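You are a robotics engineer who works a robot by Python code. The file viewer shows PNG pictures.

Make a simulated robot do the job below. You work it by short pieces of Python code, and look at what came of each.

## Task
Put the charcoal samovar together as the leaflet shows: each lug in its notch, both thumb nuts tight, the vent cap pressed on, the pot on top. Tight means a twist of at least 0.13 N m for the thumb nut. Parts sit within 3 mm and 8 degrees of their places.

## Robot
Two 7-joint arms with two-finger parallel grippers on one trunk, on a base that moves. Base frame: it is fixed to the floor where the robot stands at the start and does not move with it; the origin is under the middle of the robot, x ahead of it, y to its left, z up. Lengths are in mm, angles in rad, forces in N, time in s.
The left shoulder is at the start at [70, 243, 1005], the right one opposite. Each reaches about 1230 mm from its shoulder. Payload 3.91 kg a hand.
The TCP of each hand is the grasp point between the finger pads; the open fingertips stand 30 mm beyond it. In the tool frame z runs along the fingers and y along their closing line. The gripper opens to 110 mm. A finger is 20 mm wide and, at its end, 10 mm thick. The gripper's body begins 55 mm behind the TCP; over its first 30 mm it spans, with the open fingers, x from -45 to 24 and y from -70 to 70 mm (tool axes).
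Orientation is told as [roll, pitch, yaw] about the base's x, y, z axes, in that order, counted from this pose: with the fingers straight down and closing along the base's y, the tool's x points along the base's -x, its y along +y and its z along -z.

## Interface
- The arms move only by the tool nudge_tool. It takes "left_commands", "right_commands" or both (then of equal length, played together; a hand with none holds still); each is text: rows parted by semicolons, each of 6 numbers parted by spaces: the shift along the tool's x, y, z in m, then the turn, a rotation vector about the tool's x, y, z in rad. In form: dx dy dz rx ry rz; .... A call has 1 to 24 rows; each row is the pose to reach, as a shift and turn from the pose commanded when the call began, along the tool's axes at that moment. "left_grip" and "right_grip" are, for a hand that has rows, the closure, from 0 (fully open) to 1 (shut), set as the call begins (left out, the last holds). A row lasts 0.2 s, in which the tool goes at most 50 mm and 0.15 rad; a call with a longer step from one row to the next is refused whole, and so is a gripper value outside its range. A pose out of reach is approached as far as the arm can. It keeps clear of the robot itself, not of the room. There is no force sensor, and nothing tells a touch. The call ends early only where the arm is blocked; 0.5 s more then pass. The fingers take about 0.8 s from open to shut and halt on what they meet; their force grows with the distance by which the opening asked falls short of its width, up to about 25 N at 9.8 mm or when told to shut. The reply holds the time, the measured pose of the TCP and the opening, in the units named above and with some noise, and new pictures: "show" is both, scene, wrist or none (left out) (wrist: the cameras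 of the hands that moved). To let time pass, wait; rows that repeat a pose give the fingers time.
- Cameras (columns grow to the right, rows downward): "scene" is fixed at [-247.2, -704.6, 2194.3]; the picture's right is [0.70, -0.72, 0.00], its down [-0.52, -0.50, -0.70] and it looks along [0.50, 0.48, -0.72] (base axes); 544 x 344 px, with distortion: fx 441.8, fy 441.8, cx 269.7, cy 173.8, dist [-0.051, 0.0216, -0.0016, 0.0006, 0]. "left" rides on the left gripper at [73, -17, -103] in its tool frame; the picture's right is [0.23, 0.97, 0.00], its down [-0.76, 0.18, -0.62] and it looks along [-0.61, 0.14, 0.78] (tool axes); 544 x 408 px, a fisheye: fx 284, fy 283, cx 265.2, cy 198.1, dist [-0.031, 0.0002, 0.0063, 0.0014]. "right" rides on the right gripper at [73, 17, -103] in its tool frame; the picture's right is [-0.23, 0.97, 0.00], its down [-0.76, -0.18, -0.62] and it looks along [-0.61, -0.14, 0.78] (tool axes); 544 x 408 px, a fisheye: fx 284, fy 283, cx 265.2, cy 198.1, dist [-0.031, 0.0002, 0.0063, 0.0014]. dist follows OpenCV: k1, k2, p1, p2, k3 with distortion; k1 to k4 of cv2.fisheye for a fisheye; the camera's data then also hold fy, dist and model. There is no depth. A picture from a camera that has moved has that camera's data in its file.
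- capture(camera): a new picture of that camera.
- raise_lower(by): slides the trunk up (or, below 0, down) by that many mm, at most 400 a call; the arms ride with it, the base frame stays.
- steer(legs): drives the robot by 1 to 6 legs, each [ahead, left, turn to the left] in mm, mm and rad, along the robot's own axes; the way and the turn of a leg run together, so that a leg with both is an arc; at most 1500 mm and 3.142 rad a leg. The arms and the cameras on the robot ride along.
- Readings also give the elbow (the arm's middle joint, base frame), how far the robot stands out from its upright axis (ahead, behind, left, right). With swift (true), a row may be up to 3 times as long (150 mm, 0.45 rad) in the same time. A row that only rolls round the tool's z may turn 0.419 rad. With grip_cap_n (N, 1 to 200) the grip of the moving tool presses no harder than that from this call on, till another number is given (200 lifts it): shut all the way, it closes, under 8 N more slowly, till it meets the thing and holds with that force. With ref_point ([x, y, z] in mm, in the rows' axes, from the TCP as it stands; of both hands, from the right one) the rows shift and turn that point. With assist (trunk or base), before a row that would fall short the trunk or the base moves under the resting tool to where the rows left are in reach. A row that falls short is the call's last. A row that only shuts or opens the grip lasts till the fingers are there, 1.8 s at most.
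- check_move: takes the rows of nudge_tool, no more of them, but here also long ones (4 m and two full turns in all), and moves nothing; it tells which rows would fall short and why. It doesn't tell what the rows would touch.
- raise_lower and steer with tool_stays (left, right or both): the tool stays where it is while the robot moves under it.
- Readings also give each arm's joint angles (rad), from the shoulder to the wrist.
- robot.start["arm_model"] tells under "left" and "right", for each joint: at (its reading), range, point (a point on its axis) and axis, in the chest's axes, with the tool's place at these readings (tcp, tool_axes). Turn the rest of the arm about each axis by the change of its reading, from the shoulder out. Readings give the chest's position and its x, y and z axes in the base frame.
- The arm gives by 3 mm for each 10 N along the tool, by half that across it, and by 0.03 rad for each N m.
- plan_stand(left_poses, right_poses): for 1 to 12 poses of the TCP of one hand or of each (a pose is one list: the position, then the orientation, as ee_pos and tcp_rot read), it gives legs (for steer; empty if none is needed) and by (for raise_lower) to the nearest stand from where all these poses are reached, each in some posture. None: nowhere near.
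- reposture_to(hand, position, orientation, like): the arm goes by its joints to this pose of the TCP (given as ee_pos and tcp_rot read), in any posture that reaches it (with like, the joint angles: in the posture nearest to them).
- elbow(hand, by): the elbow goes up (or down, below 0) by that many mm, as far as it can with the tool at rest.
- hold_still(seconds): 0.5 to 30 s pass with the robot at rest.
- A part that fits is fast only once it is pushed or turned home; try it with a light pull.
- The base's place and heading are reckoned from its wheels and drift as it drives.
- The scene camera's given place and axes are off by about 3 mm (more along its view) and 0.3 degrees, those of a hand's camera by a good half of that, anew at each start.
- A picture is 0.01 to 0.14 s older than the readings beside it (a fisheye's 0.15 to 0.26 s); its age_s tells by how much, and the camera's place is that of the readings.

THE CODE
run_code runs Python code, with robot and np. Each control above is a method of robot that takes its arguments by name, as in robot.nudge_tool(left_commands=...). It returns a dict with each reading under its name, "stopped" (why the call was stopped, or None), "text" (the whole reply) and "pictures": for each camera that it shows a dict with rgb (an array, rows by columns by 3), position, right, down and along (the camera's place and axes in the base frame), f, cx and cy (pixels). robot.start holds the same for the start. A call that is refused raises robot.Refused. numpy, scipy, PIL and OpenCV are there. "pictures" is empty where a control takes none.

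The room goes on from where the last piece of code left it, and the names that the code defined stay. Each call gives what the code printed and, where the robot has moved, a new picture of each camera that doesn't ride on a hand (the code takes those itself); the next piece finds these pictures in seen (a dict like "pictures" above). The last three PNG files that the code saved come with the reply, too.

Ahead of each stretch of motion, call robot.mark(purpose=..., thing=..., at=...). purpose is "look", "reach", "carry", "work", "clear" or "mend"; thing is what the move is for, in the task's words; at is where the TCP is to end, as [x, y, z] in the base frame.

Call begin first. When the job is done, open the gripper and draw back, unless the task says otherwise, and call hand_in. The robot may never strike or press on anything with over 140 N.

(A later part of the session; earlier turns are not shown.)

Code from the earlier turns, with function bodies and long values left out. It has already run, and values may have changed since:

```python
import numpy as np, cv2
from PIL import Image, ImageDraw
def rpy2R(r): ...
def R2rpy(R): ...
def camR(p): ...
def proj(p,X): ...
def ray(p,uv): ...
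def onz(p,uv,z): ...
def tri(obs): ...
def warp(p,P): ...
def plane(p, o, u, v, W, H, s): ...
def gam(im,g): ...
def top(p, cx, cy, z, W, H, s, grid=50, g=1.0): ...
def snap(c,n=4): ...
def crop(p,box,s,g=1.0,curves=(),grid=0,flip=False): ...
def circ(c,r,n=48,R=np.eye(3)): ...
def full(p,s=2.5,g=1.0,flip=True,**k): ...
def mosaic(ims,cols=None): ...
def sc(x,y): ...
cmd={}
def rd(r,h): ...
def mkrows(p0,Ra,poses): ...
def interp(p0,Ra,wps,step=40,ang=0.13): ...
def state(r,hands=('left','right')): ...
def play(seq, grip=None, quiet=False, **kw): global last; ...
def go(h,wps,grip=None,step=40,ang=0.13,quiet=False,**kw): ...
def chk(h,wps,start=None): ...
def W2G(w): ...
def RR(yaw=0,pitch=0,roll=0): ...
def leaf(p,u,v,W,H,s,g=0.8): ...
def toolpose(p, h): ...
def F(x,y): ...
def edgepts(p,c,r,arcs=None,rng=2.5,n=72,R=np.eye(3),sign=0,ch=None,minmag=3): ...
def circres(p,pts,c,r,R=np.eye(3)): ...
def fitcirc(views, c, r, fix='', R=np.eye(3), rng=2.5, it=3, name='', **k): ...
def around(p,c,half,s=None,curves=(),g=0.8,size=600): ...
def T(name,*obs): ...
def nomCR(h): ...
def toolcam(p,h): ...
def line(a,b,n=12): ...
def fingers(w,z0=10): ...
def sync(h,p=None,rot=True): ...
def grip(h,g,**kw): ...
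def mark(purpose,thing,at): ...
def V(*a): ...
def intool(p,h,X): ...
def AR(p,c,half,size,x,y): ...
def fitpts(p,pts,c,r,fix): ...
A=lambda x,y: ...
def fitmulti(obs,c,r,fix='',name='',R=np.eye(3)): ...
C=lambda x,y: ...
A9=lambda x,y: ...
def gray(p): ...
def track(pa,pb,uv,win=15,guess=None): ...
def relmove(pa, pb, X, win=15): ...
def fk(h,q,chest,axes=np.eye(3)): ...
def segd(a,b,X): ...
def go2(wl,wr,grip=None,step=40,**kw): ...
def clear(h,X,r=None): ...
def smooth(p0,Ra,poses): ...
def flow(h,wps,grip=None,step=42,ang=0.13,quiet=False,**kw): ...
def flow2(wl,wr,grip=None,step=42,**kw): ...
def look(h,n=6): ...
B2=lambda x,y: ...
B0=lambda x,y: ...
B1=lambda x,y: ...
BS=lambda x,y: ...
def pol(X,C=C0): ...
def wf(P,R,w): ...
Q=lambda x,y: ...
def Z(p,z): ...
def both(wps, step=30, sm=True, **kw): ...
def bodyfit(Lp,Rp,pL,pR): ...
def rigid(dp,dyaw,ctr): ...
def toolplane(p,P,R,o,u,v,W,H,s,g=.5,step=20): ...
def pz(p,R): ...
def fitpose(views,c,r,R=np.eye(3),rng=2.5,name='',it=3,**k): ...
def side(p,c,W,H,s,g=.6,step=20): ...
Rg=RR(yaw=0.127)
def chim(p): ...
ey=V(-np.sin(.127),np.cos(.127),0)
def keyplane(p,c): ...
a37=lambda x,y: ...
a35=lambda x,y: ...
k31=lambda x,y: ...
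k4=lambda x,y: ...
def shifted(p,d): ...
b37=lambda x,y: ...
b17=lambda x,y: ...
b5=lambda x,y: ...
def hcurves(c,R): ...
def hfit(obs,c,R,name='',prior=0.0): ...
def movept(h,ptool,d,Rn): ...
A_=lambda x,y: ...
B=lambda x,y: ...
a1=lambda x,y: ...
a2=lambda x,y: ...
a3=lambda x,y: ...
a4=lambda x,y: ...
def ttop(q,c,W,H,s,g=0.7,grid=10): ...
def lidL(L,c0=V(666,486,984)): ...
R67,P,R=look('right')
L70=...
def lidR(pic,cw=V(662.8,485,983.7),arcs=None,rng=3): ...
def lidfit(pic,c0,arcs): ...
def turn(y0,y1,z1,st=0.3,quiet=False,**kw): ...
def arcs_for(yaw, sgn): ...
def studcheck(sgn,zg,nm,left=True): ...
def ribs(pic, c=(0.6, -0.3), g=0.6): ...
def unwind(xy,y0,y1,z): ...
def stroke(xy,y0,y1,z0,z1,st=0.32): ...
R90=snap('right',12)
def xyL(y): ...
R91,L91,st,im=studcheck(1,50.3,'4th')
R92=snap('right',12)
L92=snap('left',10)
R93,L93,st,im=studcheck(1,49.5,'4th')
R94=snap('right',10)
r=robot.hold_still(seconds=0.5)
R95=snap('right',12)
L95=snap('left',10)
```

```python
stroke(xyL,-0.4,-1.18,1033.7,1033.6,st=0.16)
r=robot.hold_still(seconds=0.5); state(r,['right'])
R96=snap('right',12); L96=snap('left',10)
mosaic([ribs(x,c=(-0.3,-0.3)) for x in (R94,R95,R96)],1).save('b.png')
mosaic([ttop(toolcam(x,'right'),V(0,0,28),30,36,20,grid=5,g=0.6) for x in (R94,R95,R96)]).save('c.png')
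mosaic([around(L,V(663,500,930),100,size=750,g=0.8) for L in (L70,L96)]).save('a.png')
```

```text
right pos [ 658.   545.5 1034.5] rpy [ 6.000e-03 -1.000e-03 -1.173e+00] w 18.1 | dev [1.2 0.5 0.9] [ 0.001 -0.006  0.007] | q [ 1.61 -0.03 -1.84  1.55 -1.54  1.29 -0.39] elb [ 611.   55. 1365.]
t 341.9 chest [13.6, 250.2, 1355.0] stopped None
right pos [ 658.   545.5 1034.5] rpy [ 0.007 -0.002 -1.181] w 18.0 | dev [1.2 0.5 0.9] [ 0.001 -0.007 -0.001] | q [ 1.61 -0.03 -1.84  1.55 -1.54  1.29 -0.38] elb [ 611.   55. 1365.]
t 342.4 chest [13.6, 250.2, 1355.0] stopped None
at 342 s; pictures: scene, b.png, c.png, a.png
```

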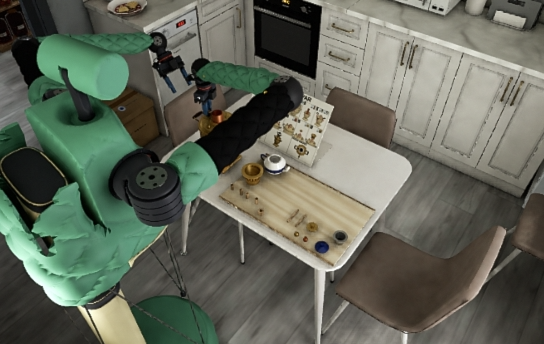

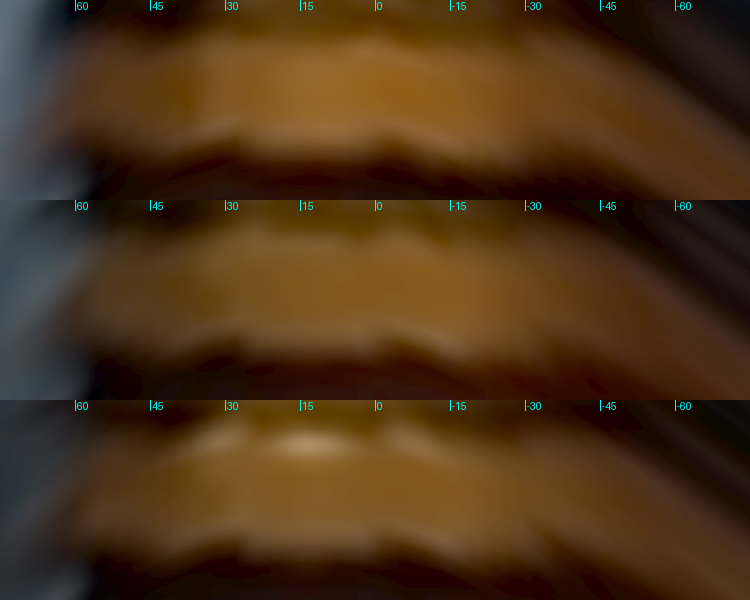

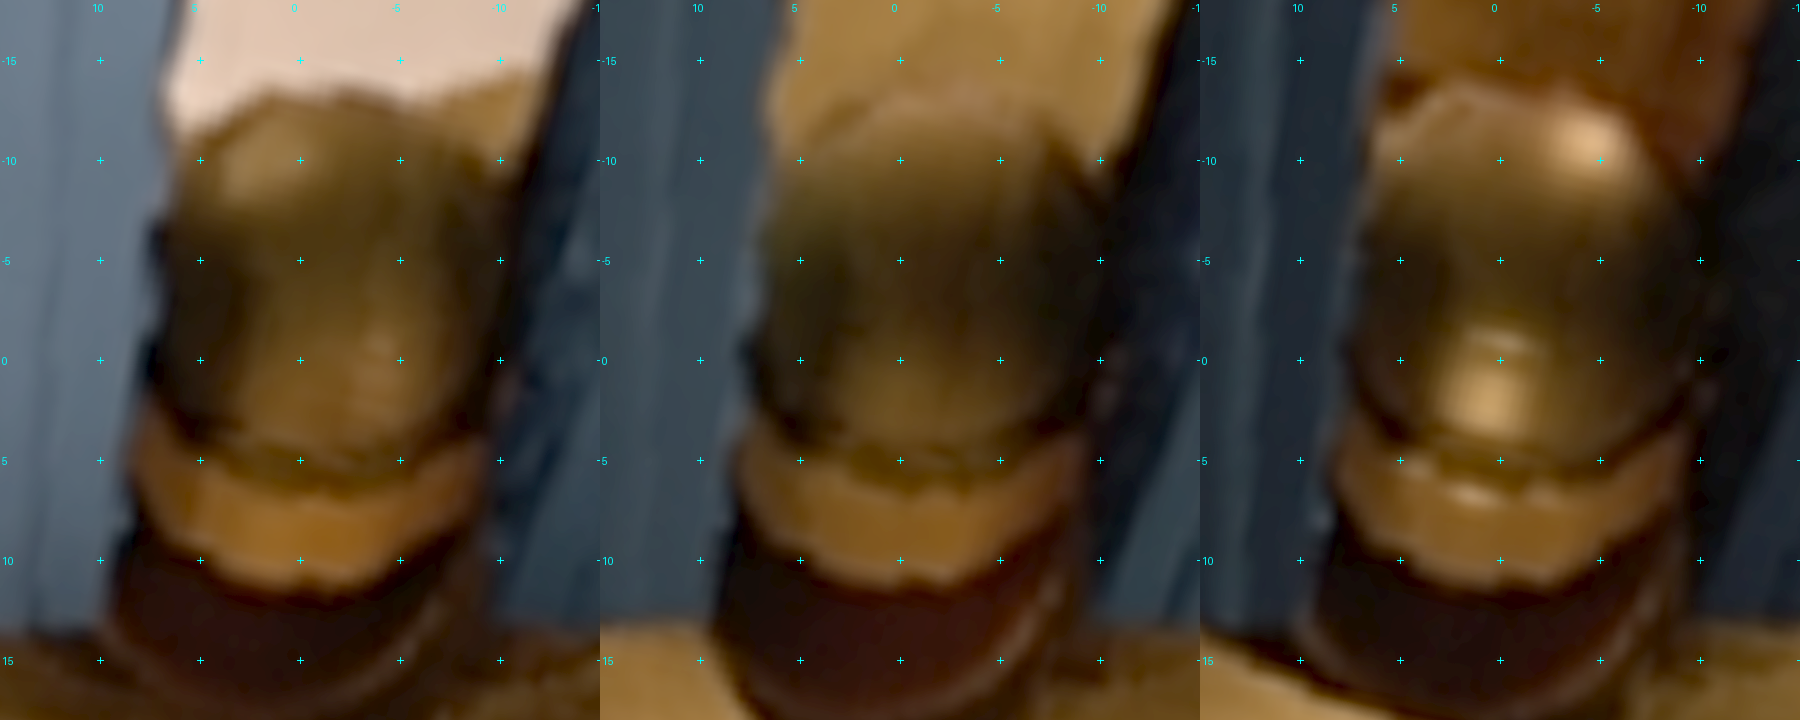

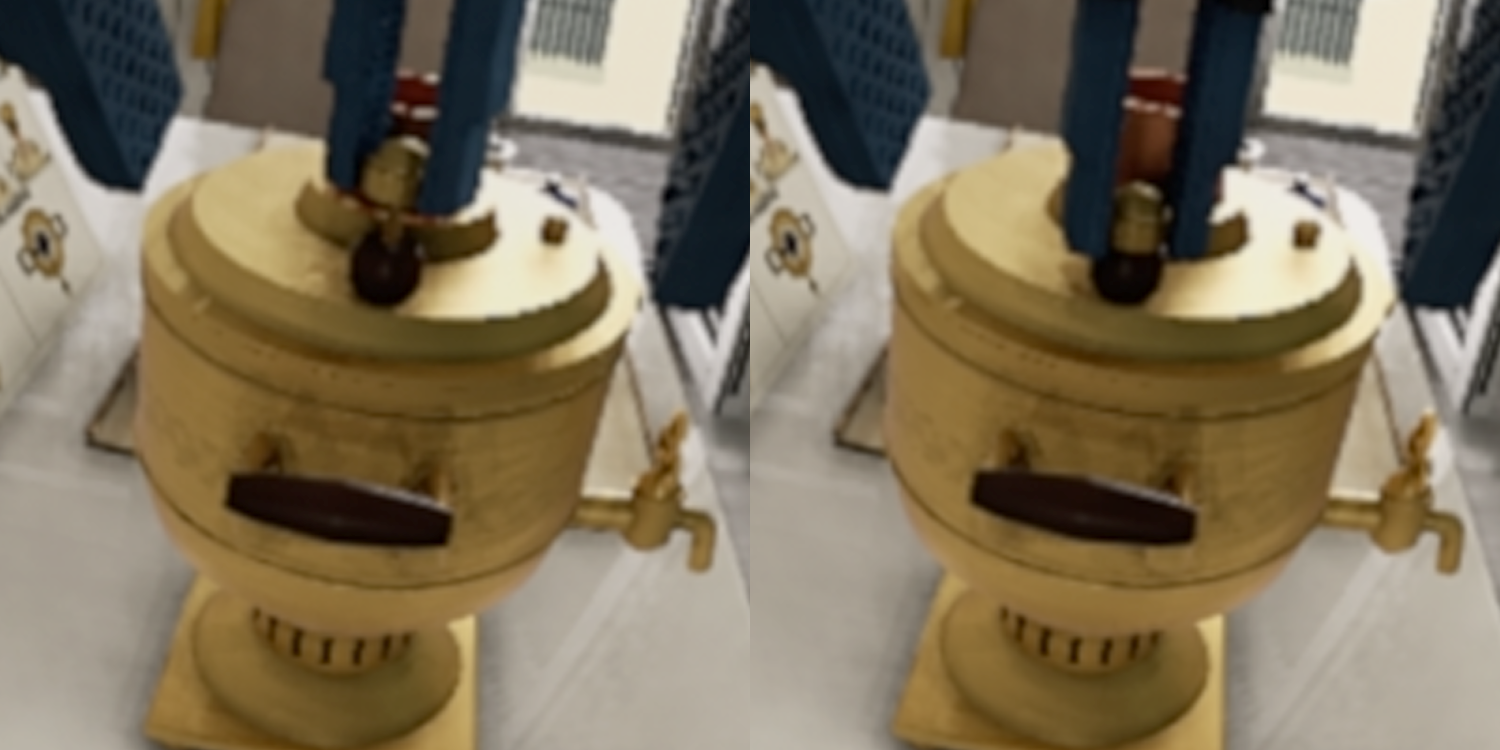

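```python
ims=[]
for nm in ['L76','L78','L80','L83','L87','L91','L93','L96']:
    L=globals()[nm]; cL=lidL(L,V(666,481,983.3))
    L2=dict(L); L2['position']=L['position']+(V(666,481,983.5)-cL)
    im=side(L2,V(666,481,983.5)+60.9*ey+V(2,0,17),28,50,14,g=0.7,step=5); ImageDraw.Draw(im).text((150,30),nm,fill=(255,255,0)); ims.append(im)
mosaic(ims,4).save('a.png')
```

```text
lid top L c [666.1 480.7 983.8] r 71.3 n [39] res 0.11
lid top L c [666.1 481.6 983.6] r 71.3 n [39] res 0.11
lid top L c [665.2 481.6 983.7] r 71.3 n [38] res 0.10
lid top L c [665.9 478.7 983. ] r 71.3 n [38] res 0.11
lid top L c [666.8 480.3 982.5] r 71.3 n [40] res 0.12
lid top L c [666.3 479.8 982.8] r 71.3 n [39] res 0.11
lid top L c [666.  480.3 982.8] r 71.3 n [39] res 0.14
lid top L c [665.7 479.1 983. ] r 71.3 n [40] res 0.11
at 342 s; pictures: a.png
```

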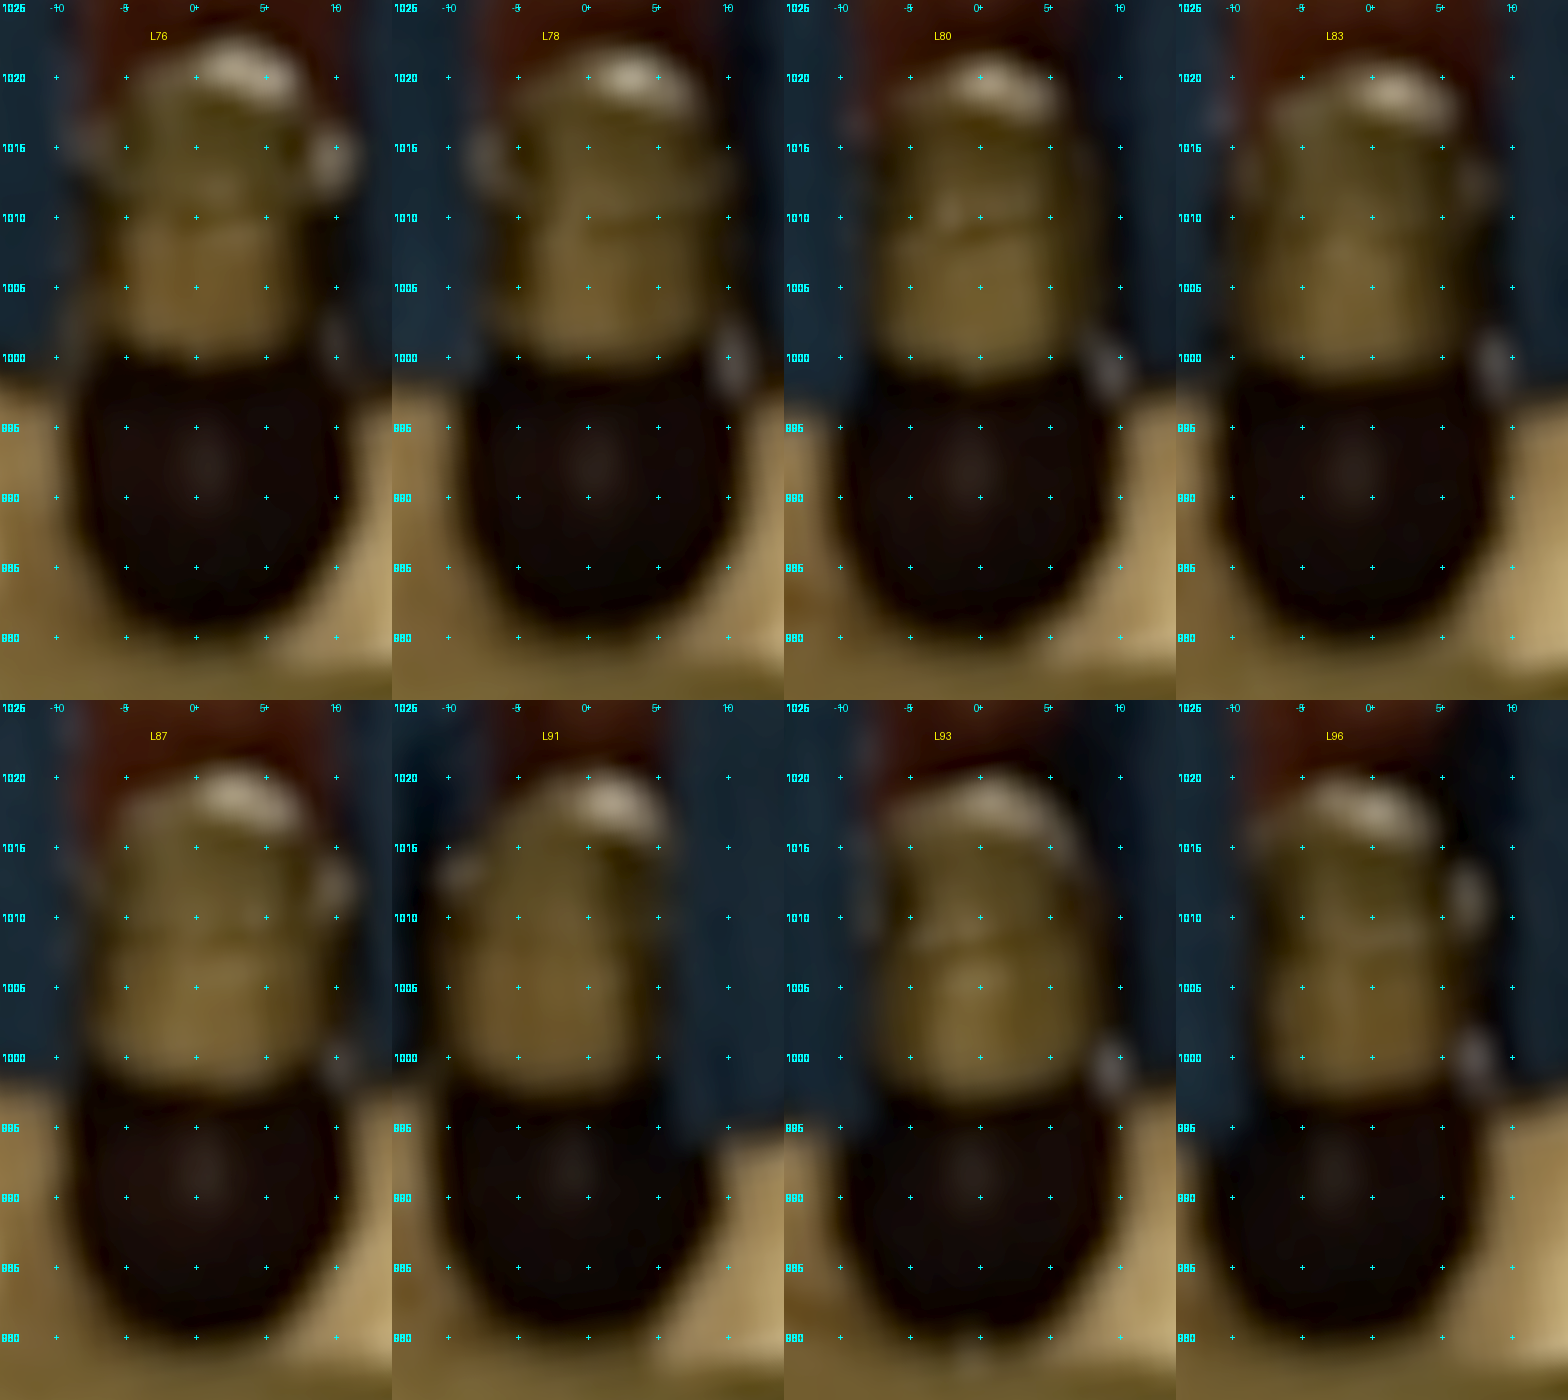

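```python
def xyL(y): 
    return V(np.interp(y,[-4.5,-1.5,1.3],[657.8,657.5,656.2]),np.interp(y,[-4.5,-1.5,1.3],[544.7,545.4,544.3]),0)
stroke(xyL,-1.18,-1.96,1033.6,1033.5,st=0.16)
r=robot.hold_still(seconds=0.5); state(r,['right'])
R97=snap('right',12); L97=snap('left',10)
mosaic([ribs(x,c=(-0.3,-0.3)) for x in (R95,R96,R97)],1).save('b.png')
mosaic([ttop(toolcam(x,'right'),V(0,0,28),30,36,20,grid=5,g=0.6) for x in (R95,R96,R97)]).save('c.png')
mosaic([around(L,V(663,500,930),100,size=750,g=0.8) for L in (L70,L97)]).save('a.png')
```

```text
right pos [ 658.2  546.  1034.5] rpy [ 5.000e-03  1.000e-03 -1.954e+00] w 19.1 | dev [0.7 0.7 1. ] [-0.001 -0.005  0.006] | q [ 1.63 -0.04 -1.87  1.54 -1.52  1.27  0.39] elb [ 608.   60. 1376.]
t 343.7 chest [13.1, 250.7, 1352.9] stopped None
right pos [ 658.   546.3 1034.5] rpy [ 6.000e-03 -1.000e-03 -1.961e+00] w 18.8 | dev [0.5 1.  1. ] [-0.003 -0.005 -0.001] | q [ 1.63 -0.04 -1.87  1.54 -1.52  1.27  0.39] elb [ 610.   61. 1373.]
t 344.2 chest [13.1, 250.5, 1352.9] stopped None
at 344 s; pictures: scene, b.png, c.png, a.png
```

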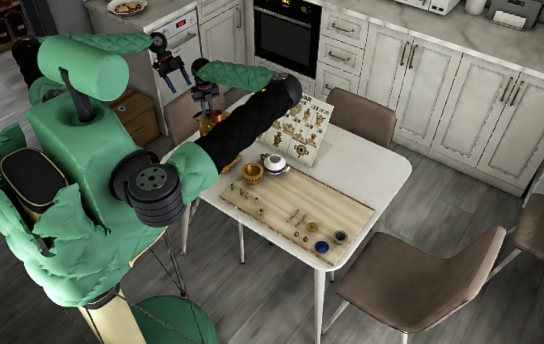

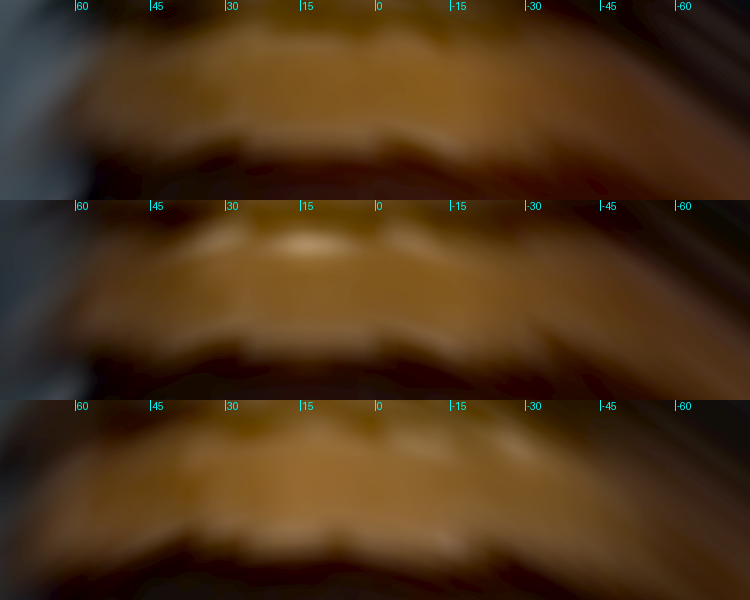

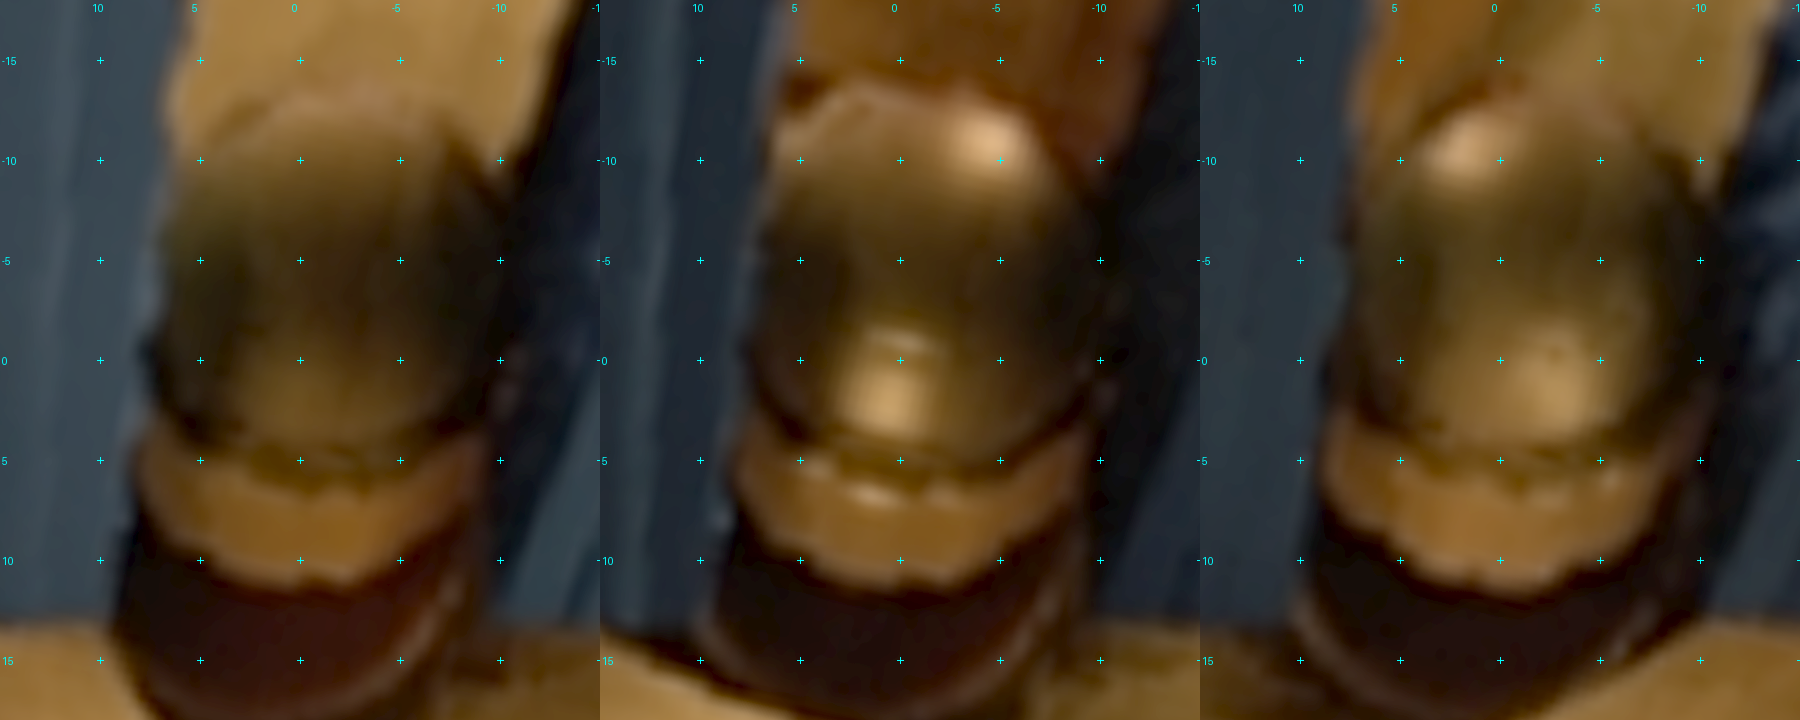

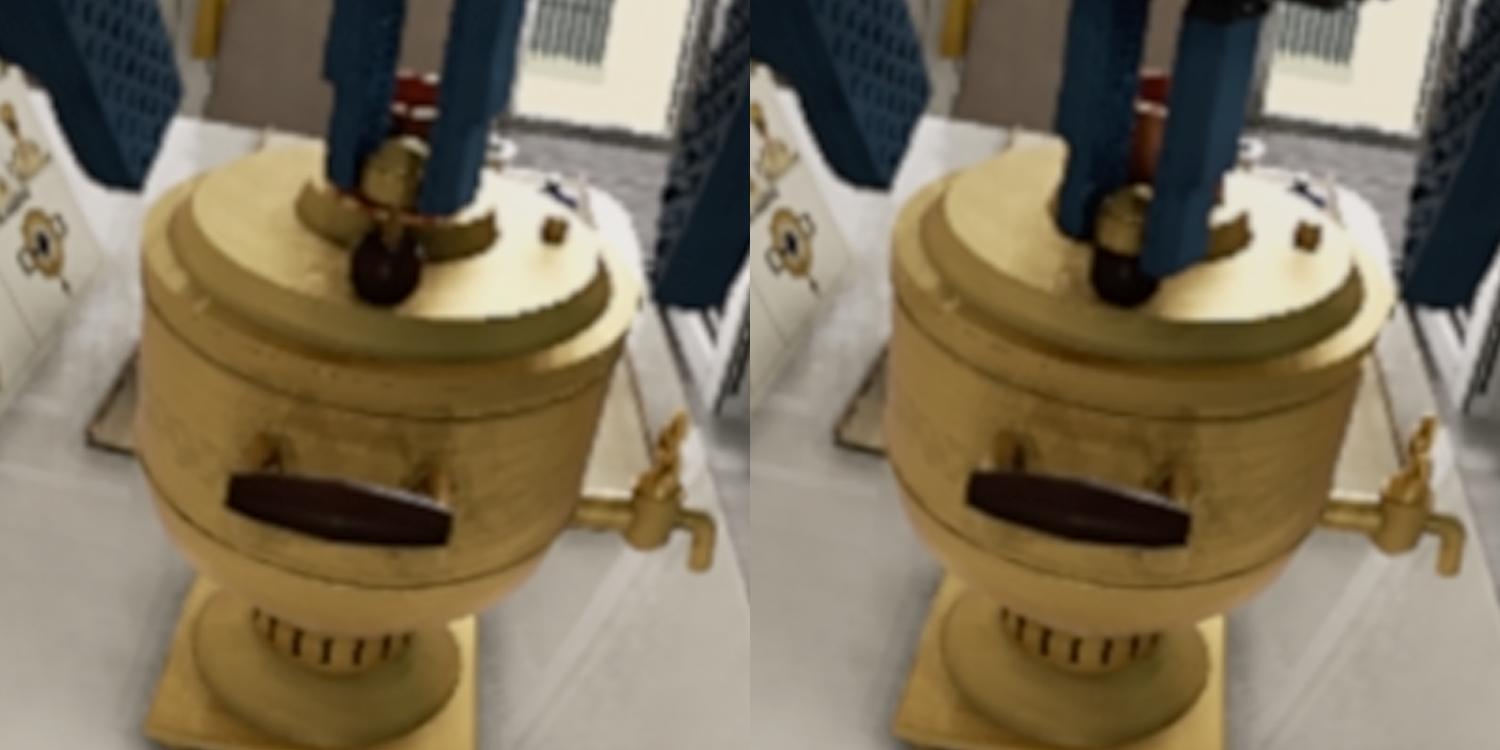

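```python
stroke(xyL,-1.96,-2.22,1033.5,1033.5,st=0.13)
r=robot.hold_still(seconds=0.5); state(r,['right'])
R98=snap('right',12); L98=snap('left',10)
mosaic([ribs(x,c=(-0.3,-0.3)) for x in (R96,R97,R98)],1).save('b.png')
mosaic([ttop(toolcam(x,'right'),V(0,0,28),30,36,20,grid=5,g=0.6) for x in (R96,R97,R98)]).save('c.png')
mosaic([around(L,V(663,500,930),100,size=750,g=0.8) for L in (L70,L98)]).save('a.png')
```

```text
right pos [ 658.7  545.8 1034.4] rpy [ 0.00e+00 -1.00e-03 -2.22e+00] w 18.4 | dev [1.1 0.6 0.9] [-0.001  0.001 -0.   ] | q [ 1.63 -0.04 -1.87  1.54 -1.51  1.27  0.65] elb [ 614.   62. 1374.]
t 345.1 chest [13.0, 250.6, 1352.9] stopped None
right pos [ 658.6  545.9 1034.4] rpy [ 0.00e+00 -1.00e-03 -2.22e+00] w 18.5 | dev [1.  0.7 0.9] [-0.001  0.001 -0.   ] | q [ 1.63 -0.04 -1.87  1.54 -1.51  1.27  0.65] elb [ 608.   62. 1375.]
t 345.6 chest [13.1, 250.6, 1352.9] stopped None
at 346 s; pictures: scene, b.png, c.png, a.png
```

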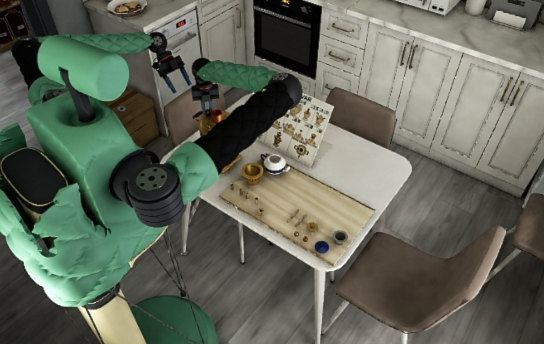

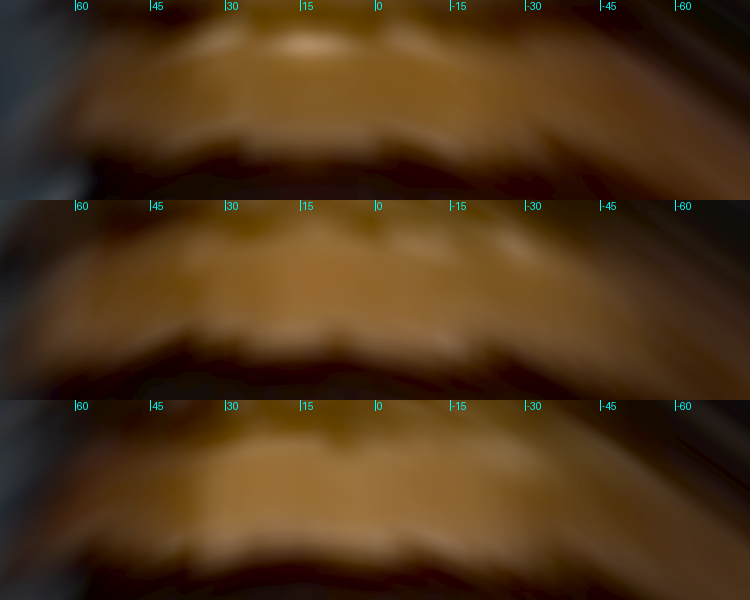

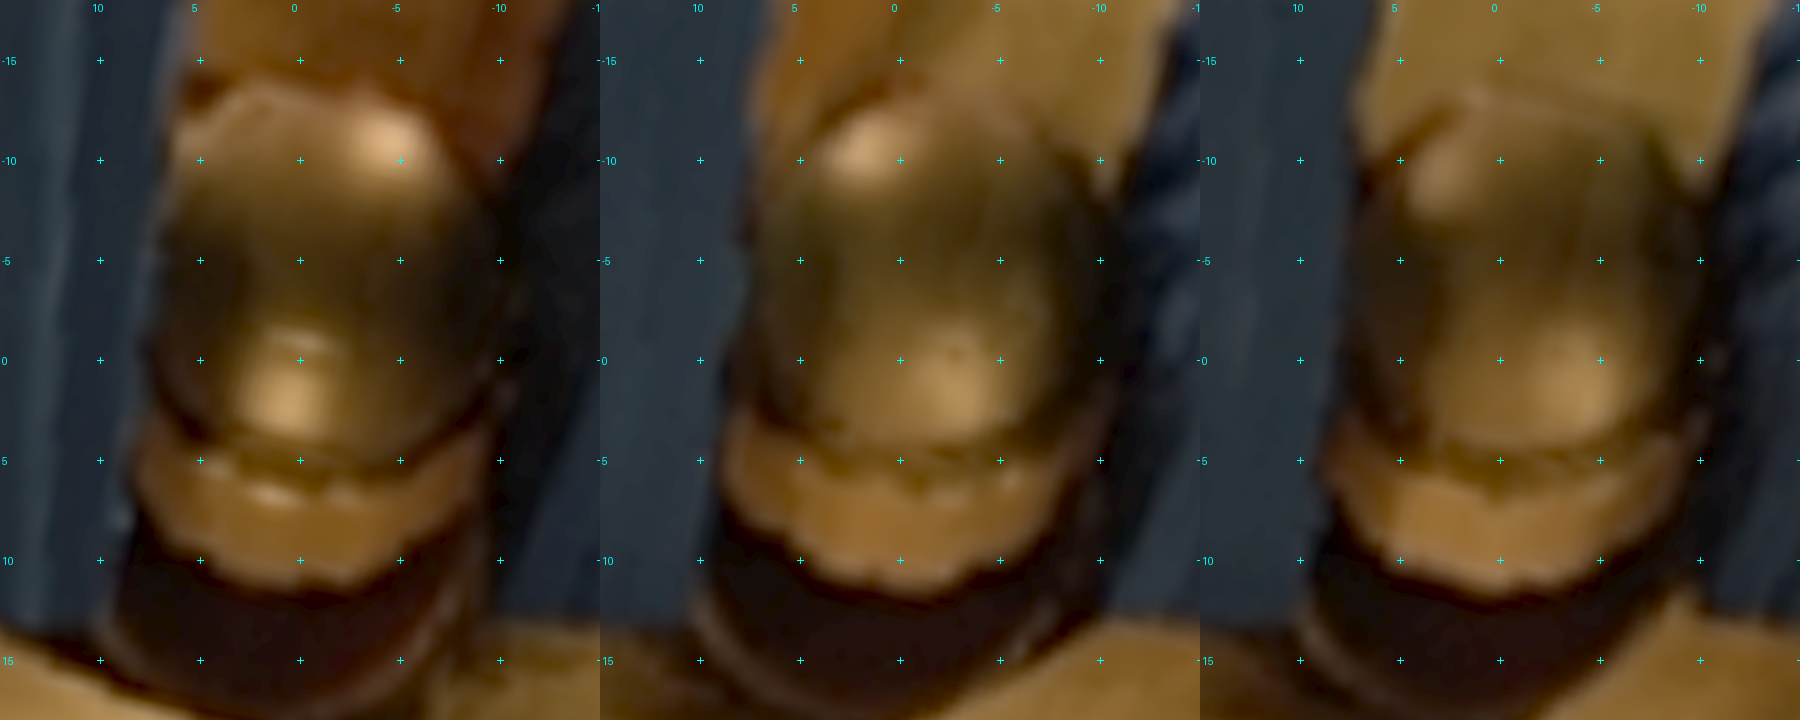

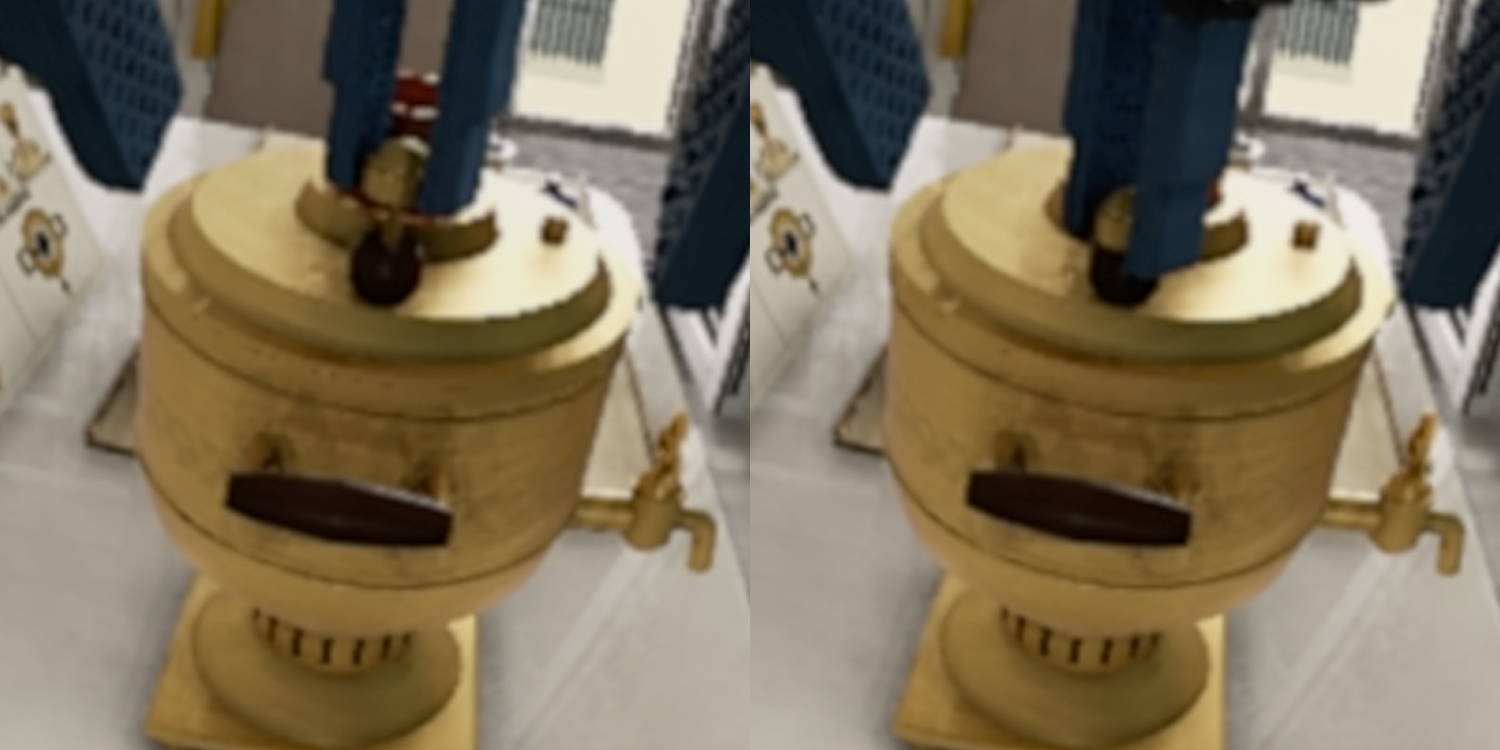

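```python
stroke(xyL,-2.22,-2.62,1033.5,1033.5,st=0.14)
stroke(xyL,-2.62,-2.85,1033.5,1033.5,st=0.12)
R99=snap('right',10); L99=snap('left',10)
mosaic([ribs(x,c=(-0.3,-0.3)) for x in (R97,R98,R99)],1).save('b.png')
mosaic([around(L,V(663,500,930),100,size=750,g=0.8) for L in (L70,L99)]).save('a.png')
# second nut, from the picture over the first
top(R67,583,-52,755.5,36,36,20,grid=5,g=0.9).save('c.png')
```

```text
right pos [ 658.1  545.5 1034.5] rpy [-1.000e-03 -3.000e-03 -2.614e+00] w 17.8 | dev [0.5 0.4 1. ] [-0.001  0.003  0.006] | q [ 1.63 -0.04 -1.87  1.54 -1.5   1.26  1.04] elb [ 611.   60. 1375.]
t 346.5 chest [13.0, 250.6, 1352.9] stopped None
right pos [ 659.5  544.2 1034.1] rpy [-1.000e-03 -3.000e-03 -2.846e+00] w 18.7 | dev [ 1.9 -0.9  0.6] [0.    0.003 0.004] | q [ 1.64 -0.04 -1.87  1.54 -1.5   1.26  1.27] elb [ 611.   61. 1376.]
t 347.3 chest [12.9, 250.4, 1352.9] stopped None
at 347 s; pictures: scene, b.png, a.png, c.png
```

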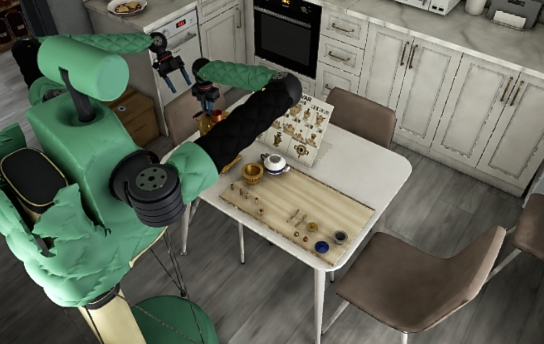

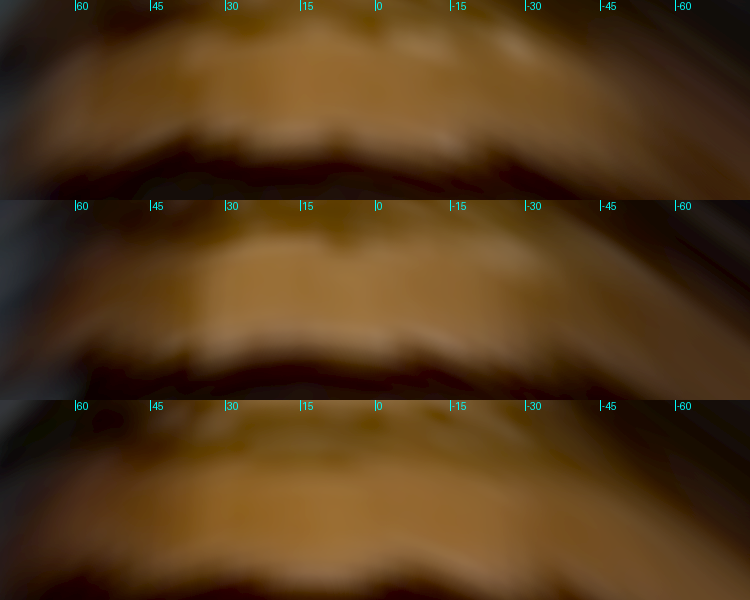

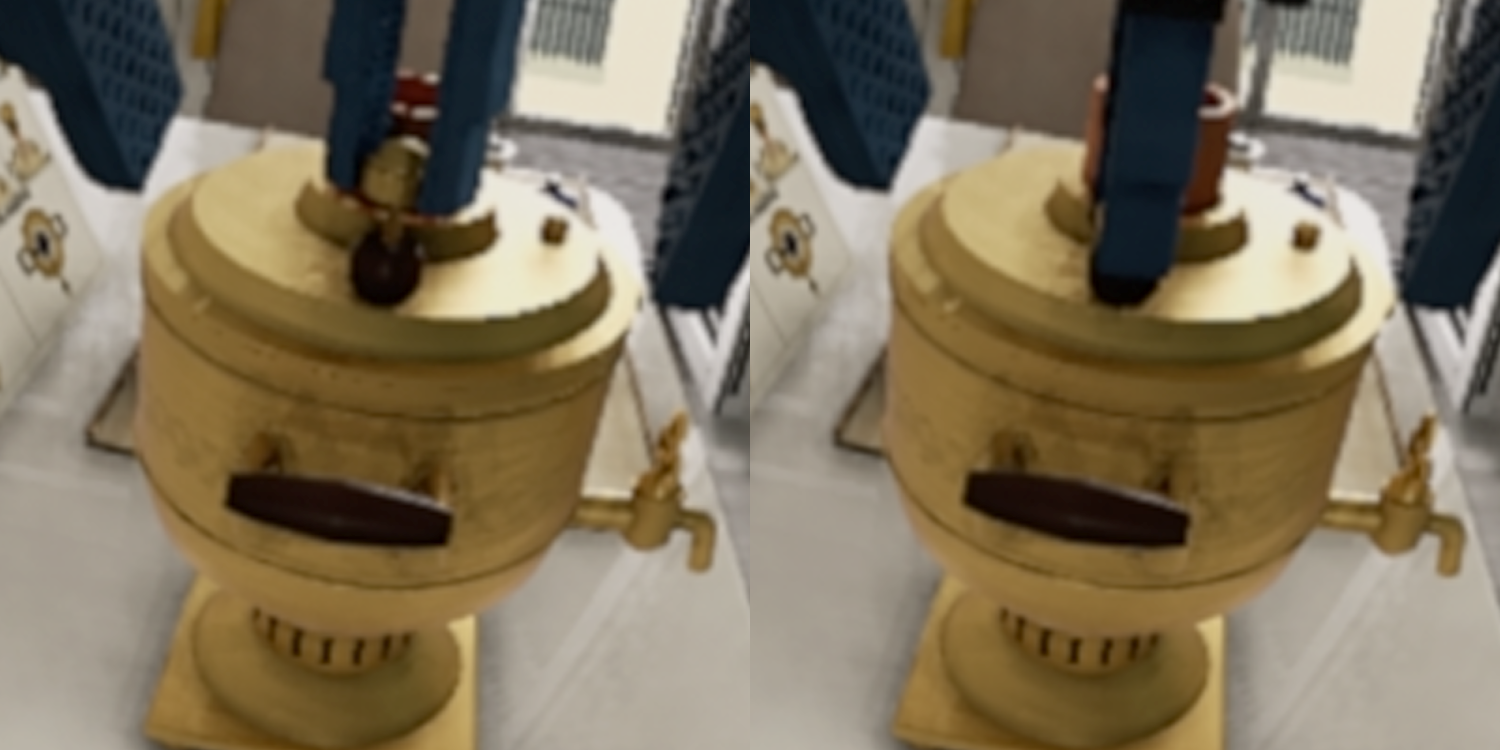

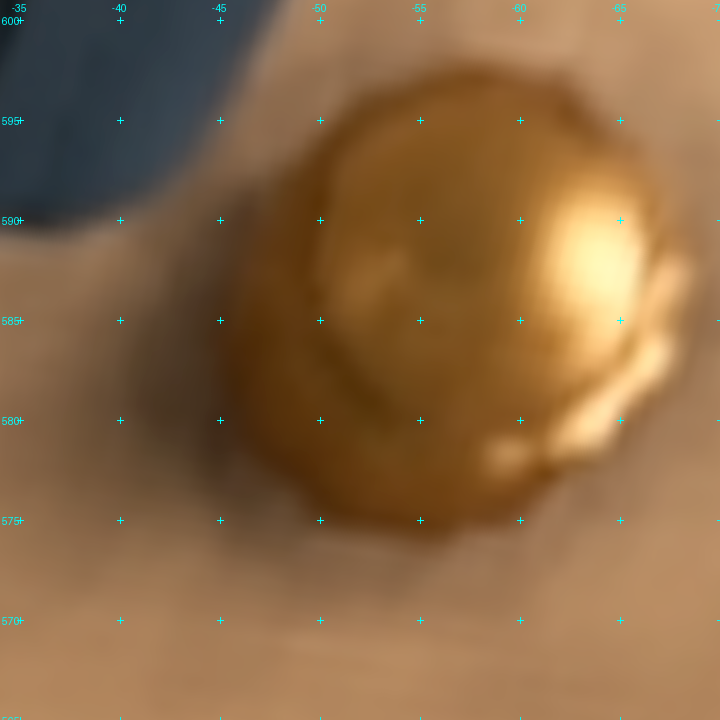

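```python
p=cmd['right'][0].copy()
mark('clear','thumb nut',Z(p,1085))
play({'right':[(Z(p,1034.3),RR(-2.85))]*2},{'right':W2G(28)},quiet=True)
N2=V(583.3,-54.8,0)
mark('reach','thumb nut',Z(N2,787))
flow('right',[(Z(p,1060),RR(-2.85),26),(V(657,538,1086),RR(-2.7),30,0.15),(V(645,400,1085),RR(-2.0),46,0.15),(V(612,160,990),RR(-1.0),46,0.15),(V(586,-35,875),RR(-0.1),46,0.15),(Z(N2,815),Rg,30,0.15)])
robot.hold_still(seconds=0.5)
R100,P,R=look('right'); L100=snap('left',10)
q=toolcam(R100,'right')
zb=815-786.7+31.3
mosaic([ttop(q,V(0,0,z),36,36,20,grid=5,g=0.9) for z in (zb,zb-8)]).save('a.png'); print(zb)
full(R100,g=0.8).save('b.png')
around(L100,V(663,500,960),90,size=1000,g=0.8).save('c.png')
```

```text
right pos [583.6 -54.7 814.7] rpy [-0.004 -0.003  0.13 ] w 27.7 | dev [ 0.3  0.1 -0.3] [-0.004 -0.003  0.003] | q [ 1.44  0.98 -2.16  2.03 -2.01  1.   -2.06] elb [ 395. -429. 1294.]
t 353.3 chest [10.1, 244.5, 1354.5] stopped None
59.59999999999995
at 354 s; pictures: scene, a.png, b.png, c.png
```

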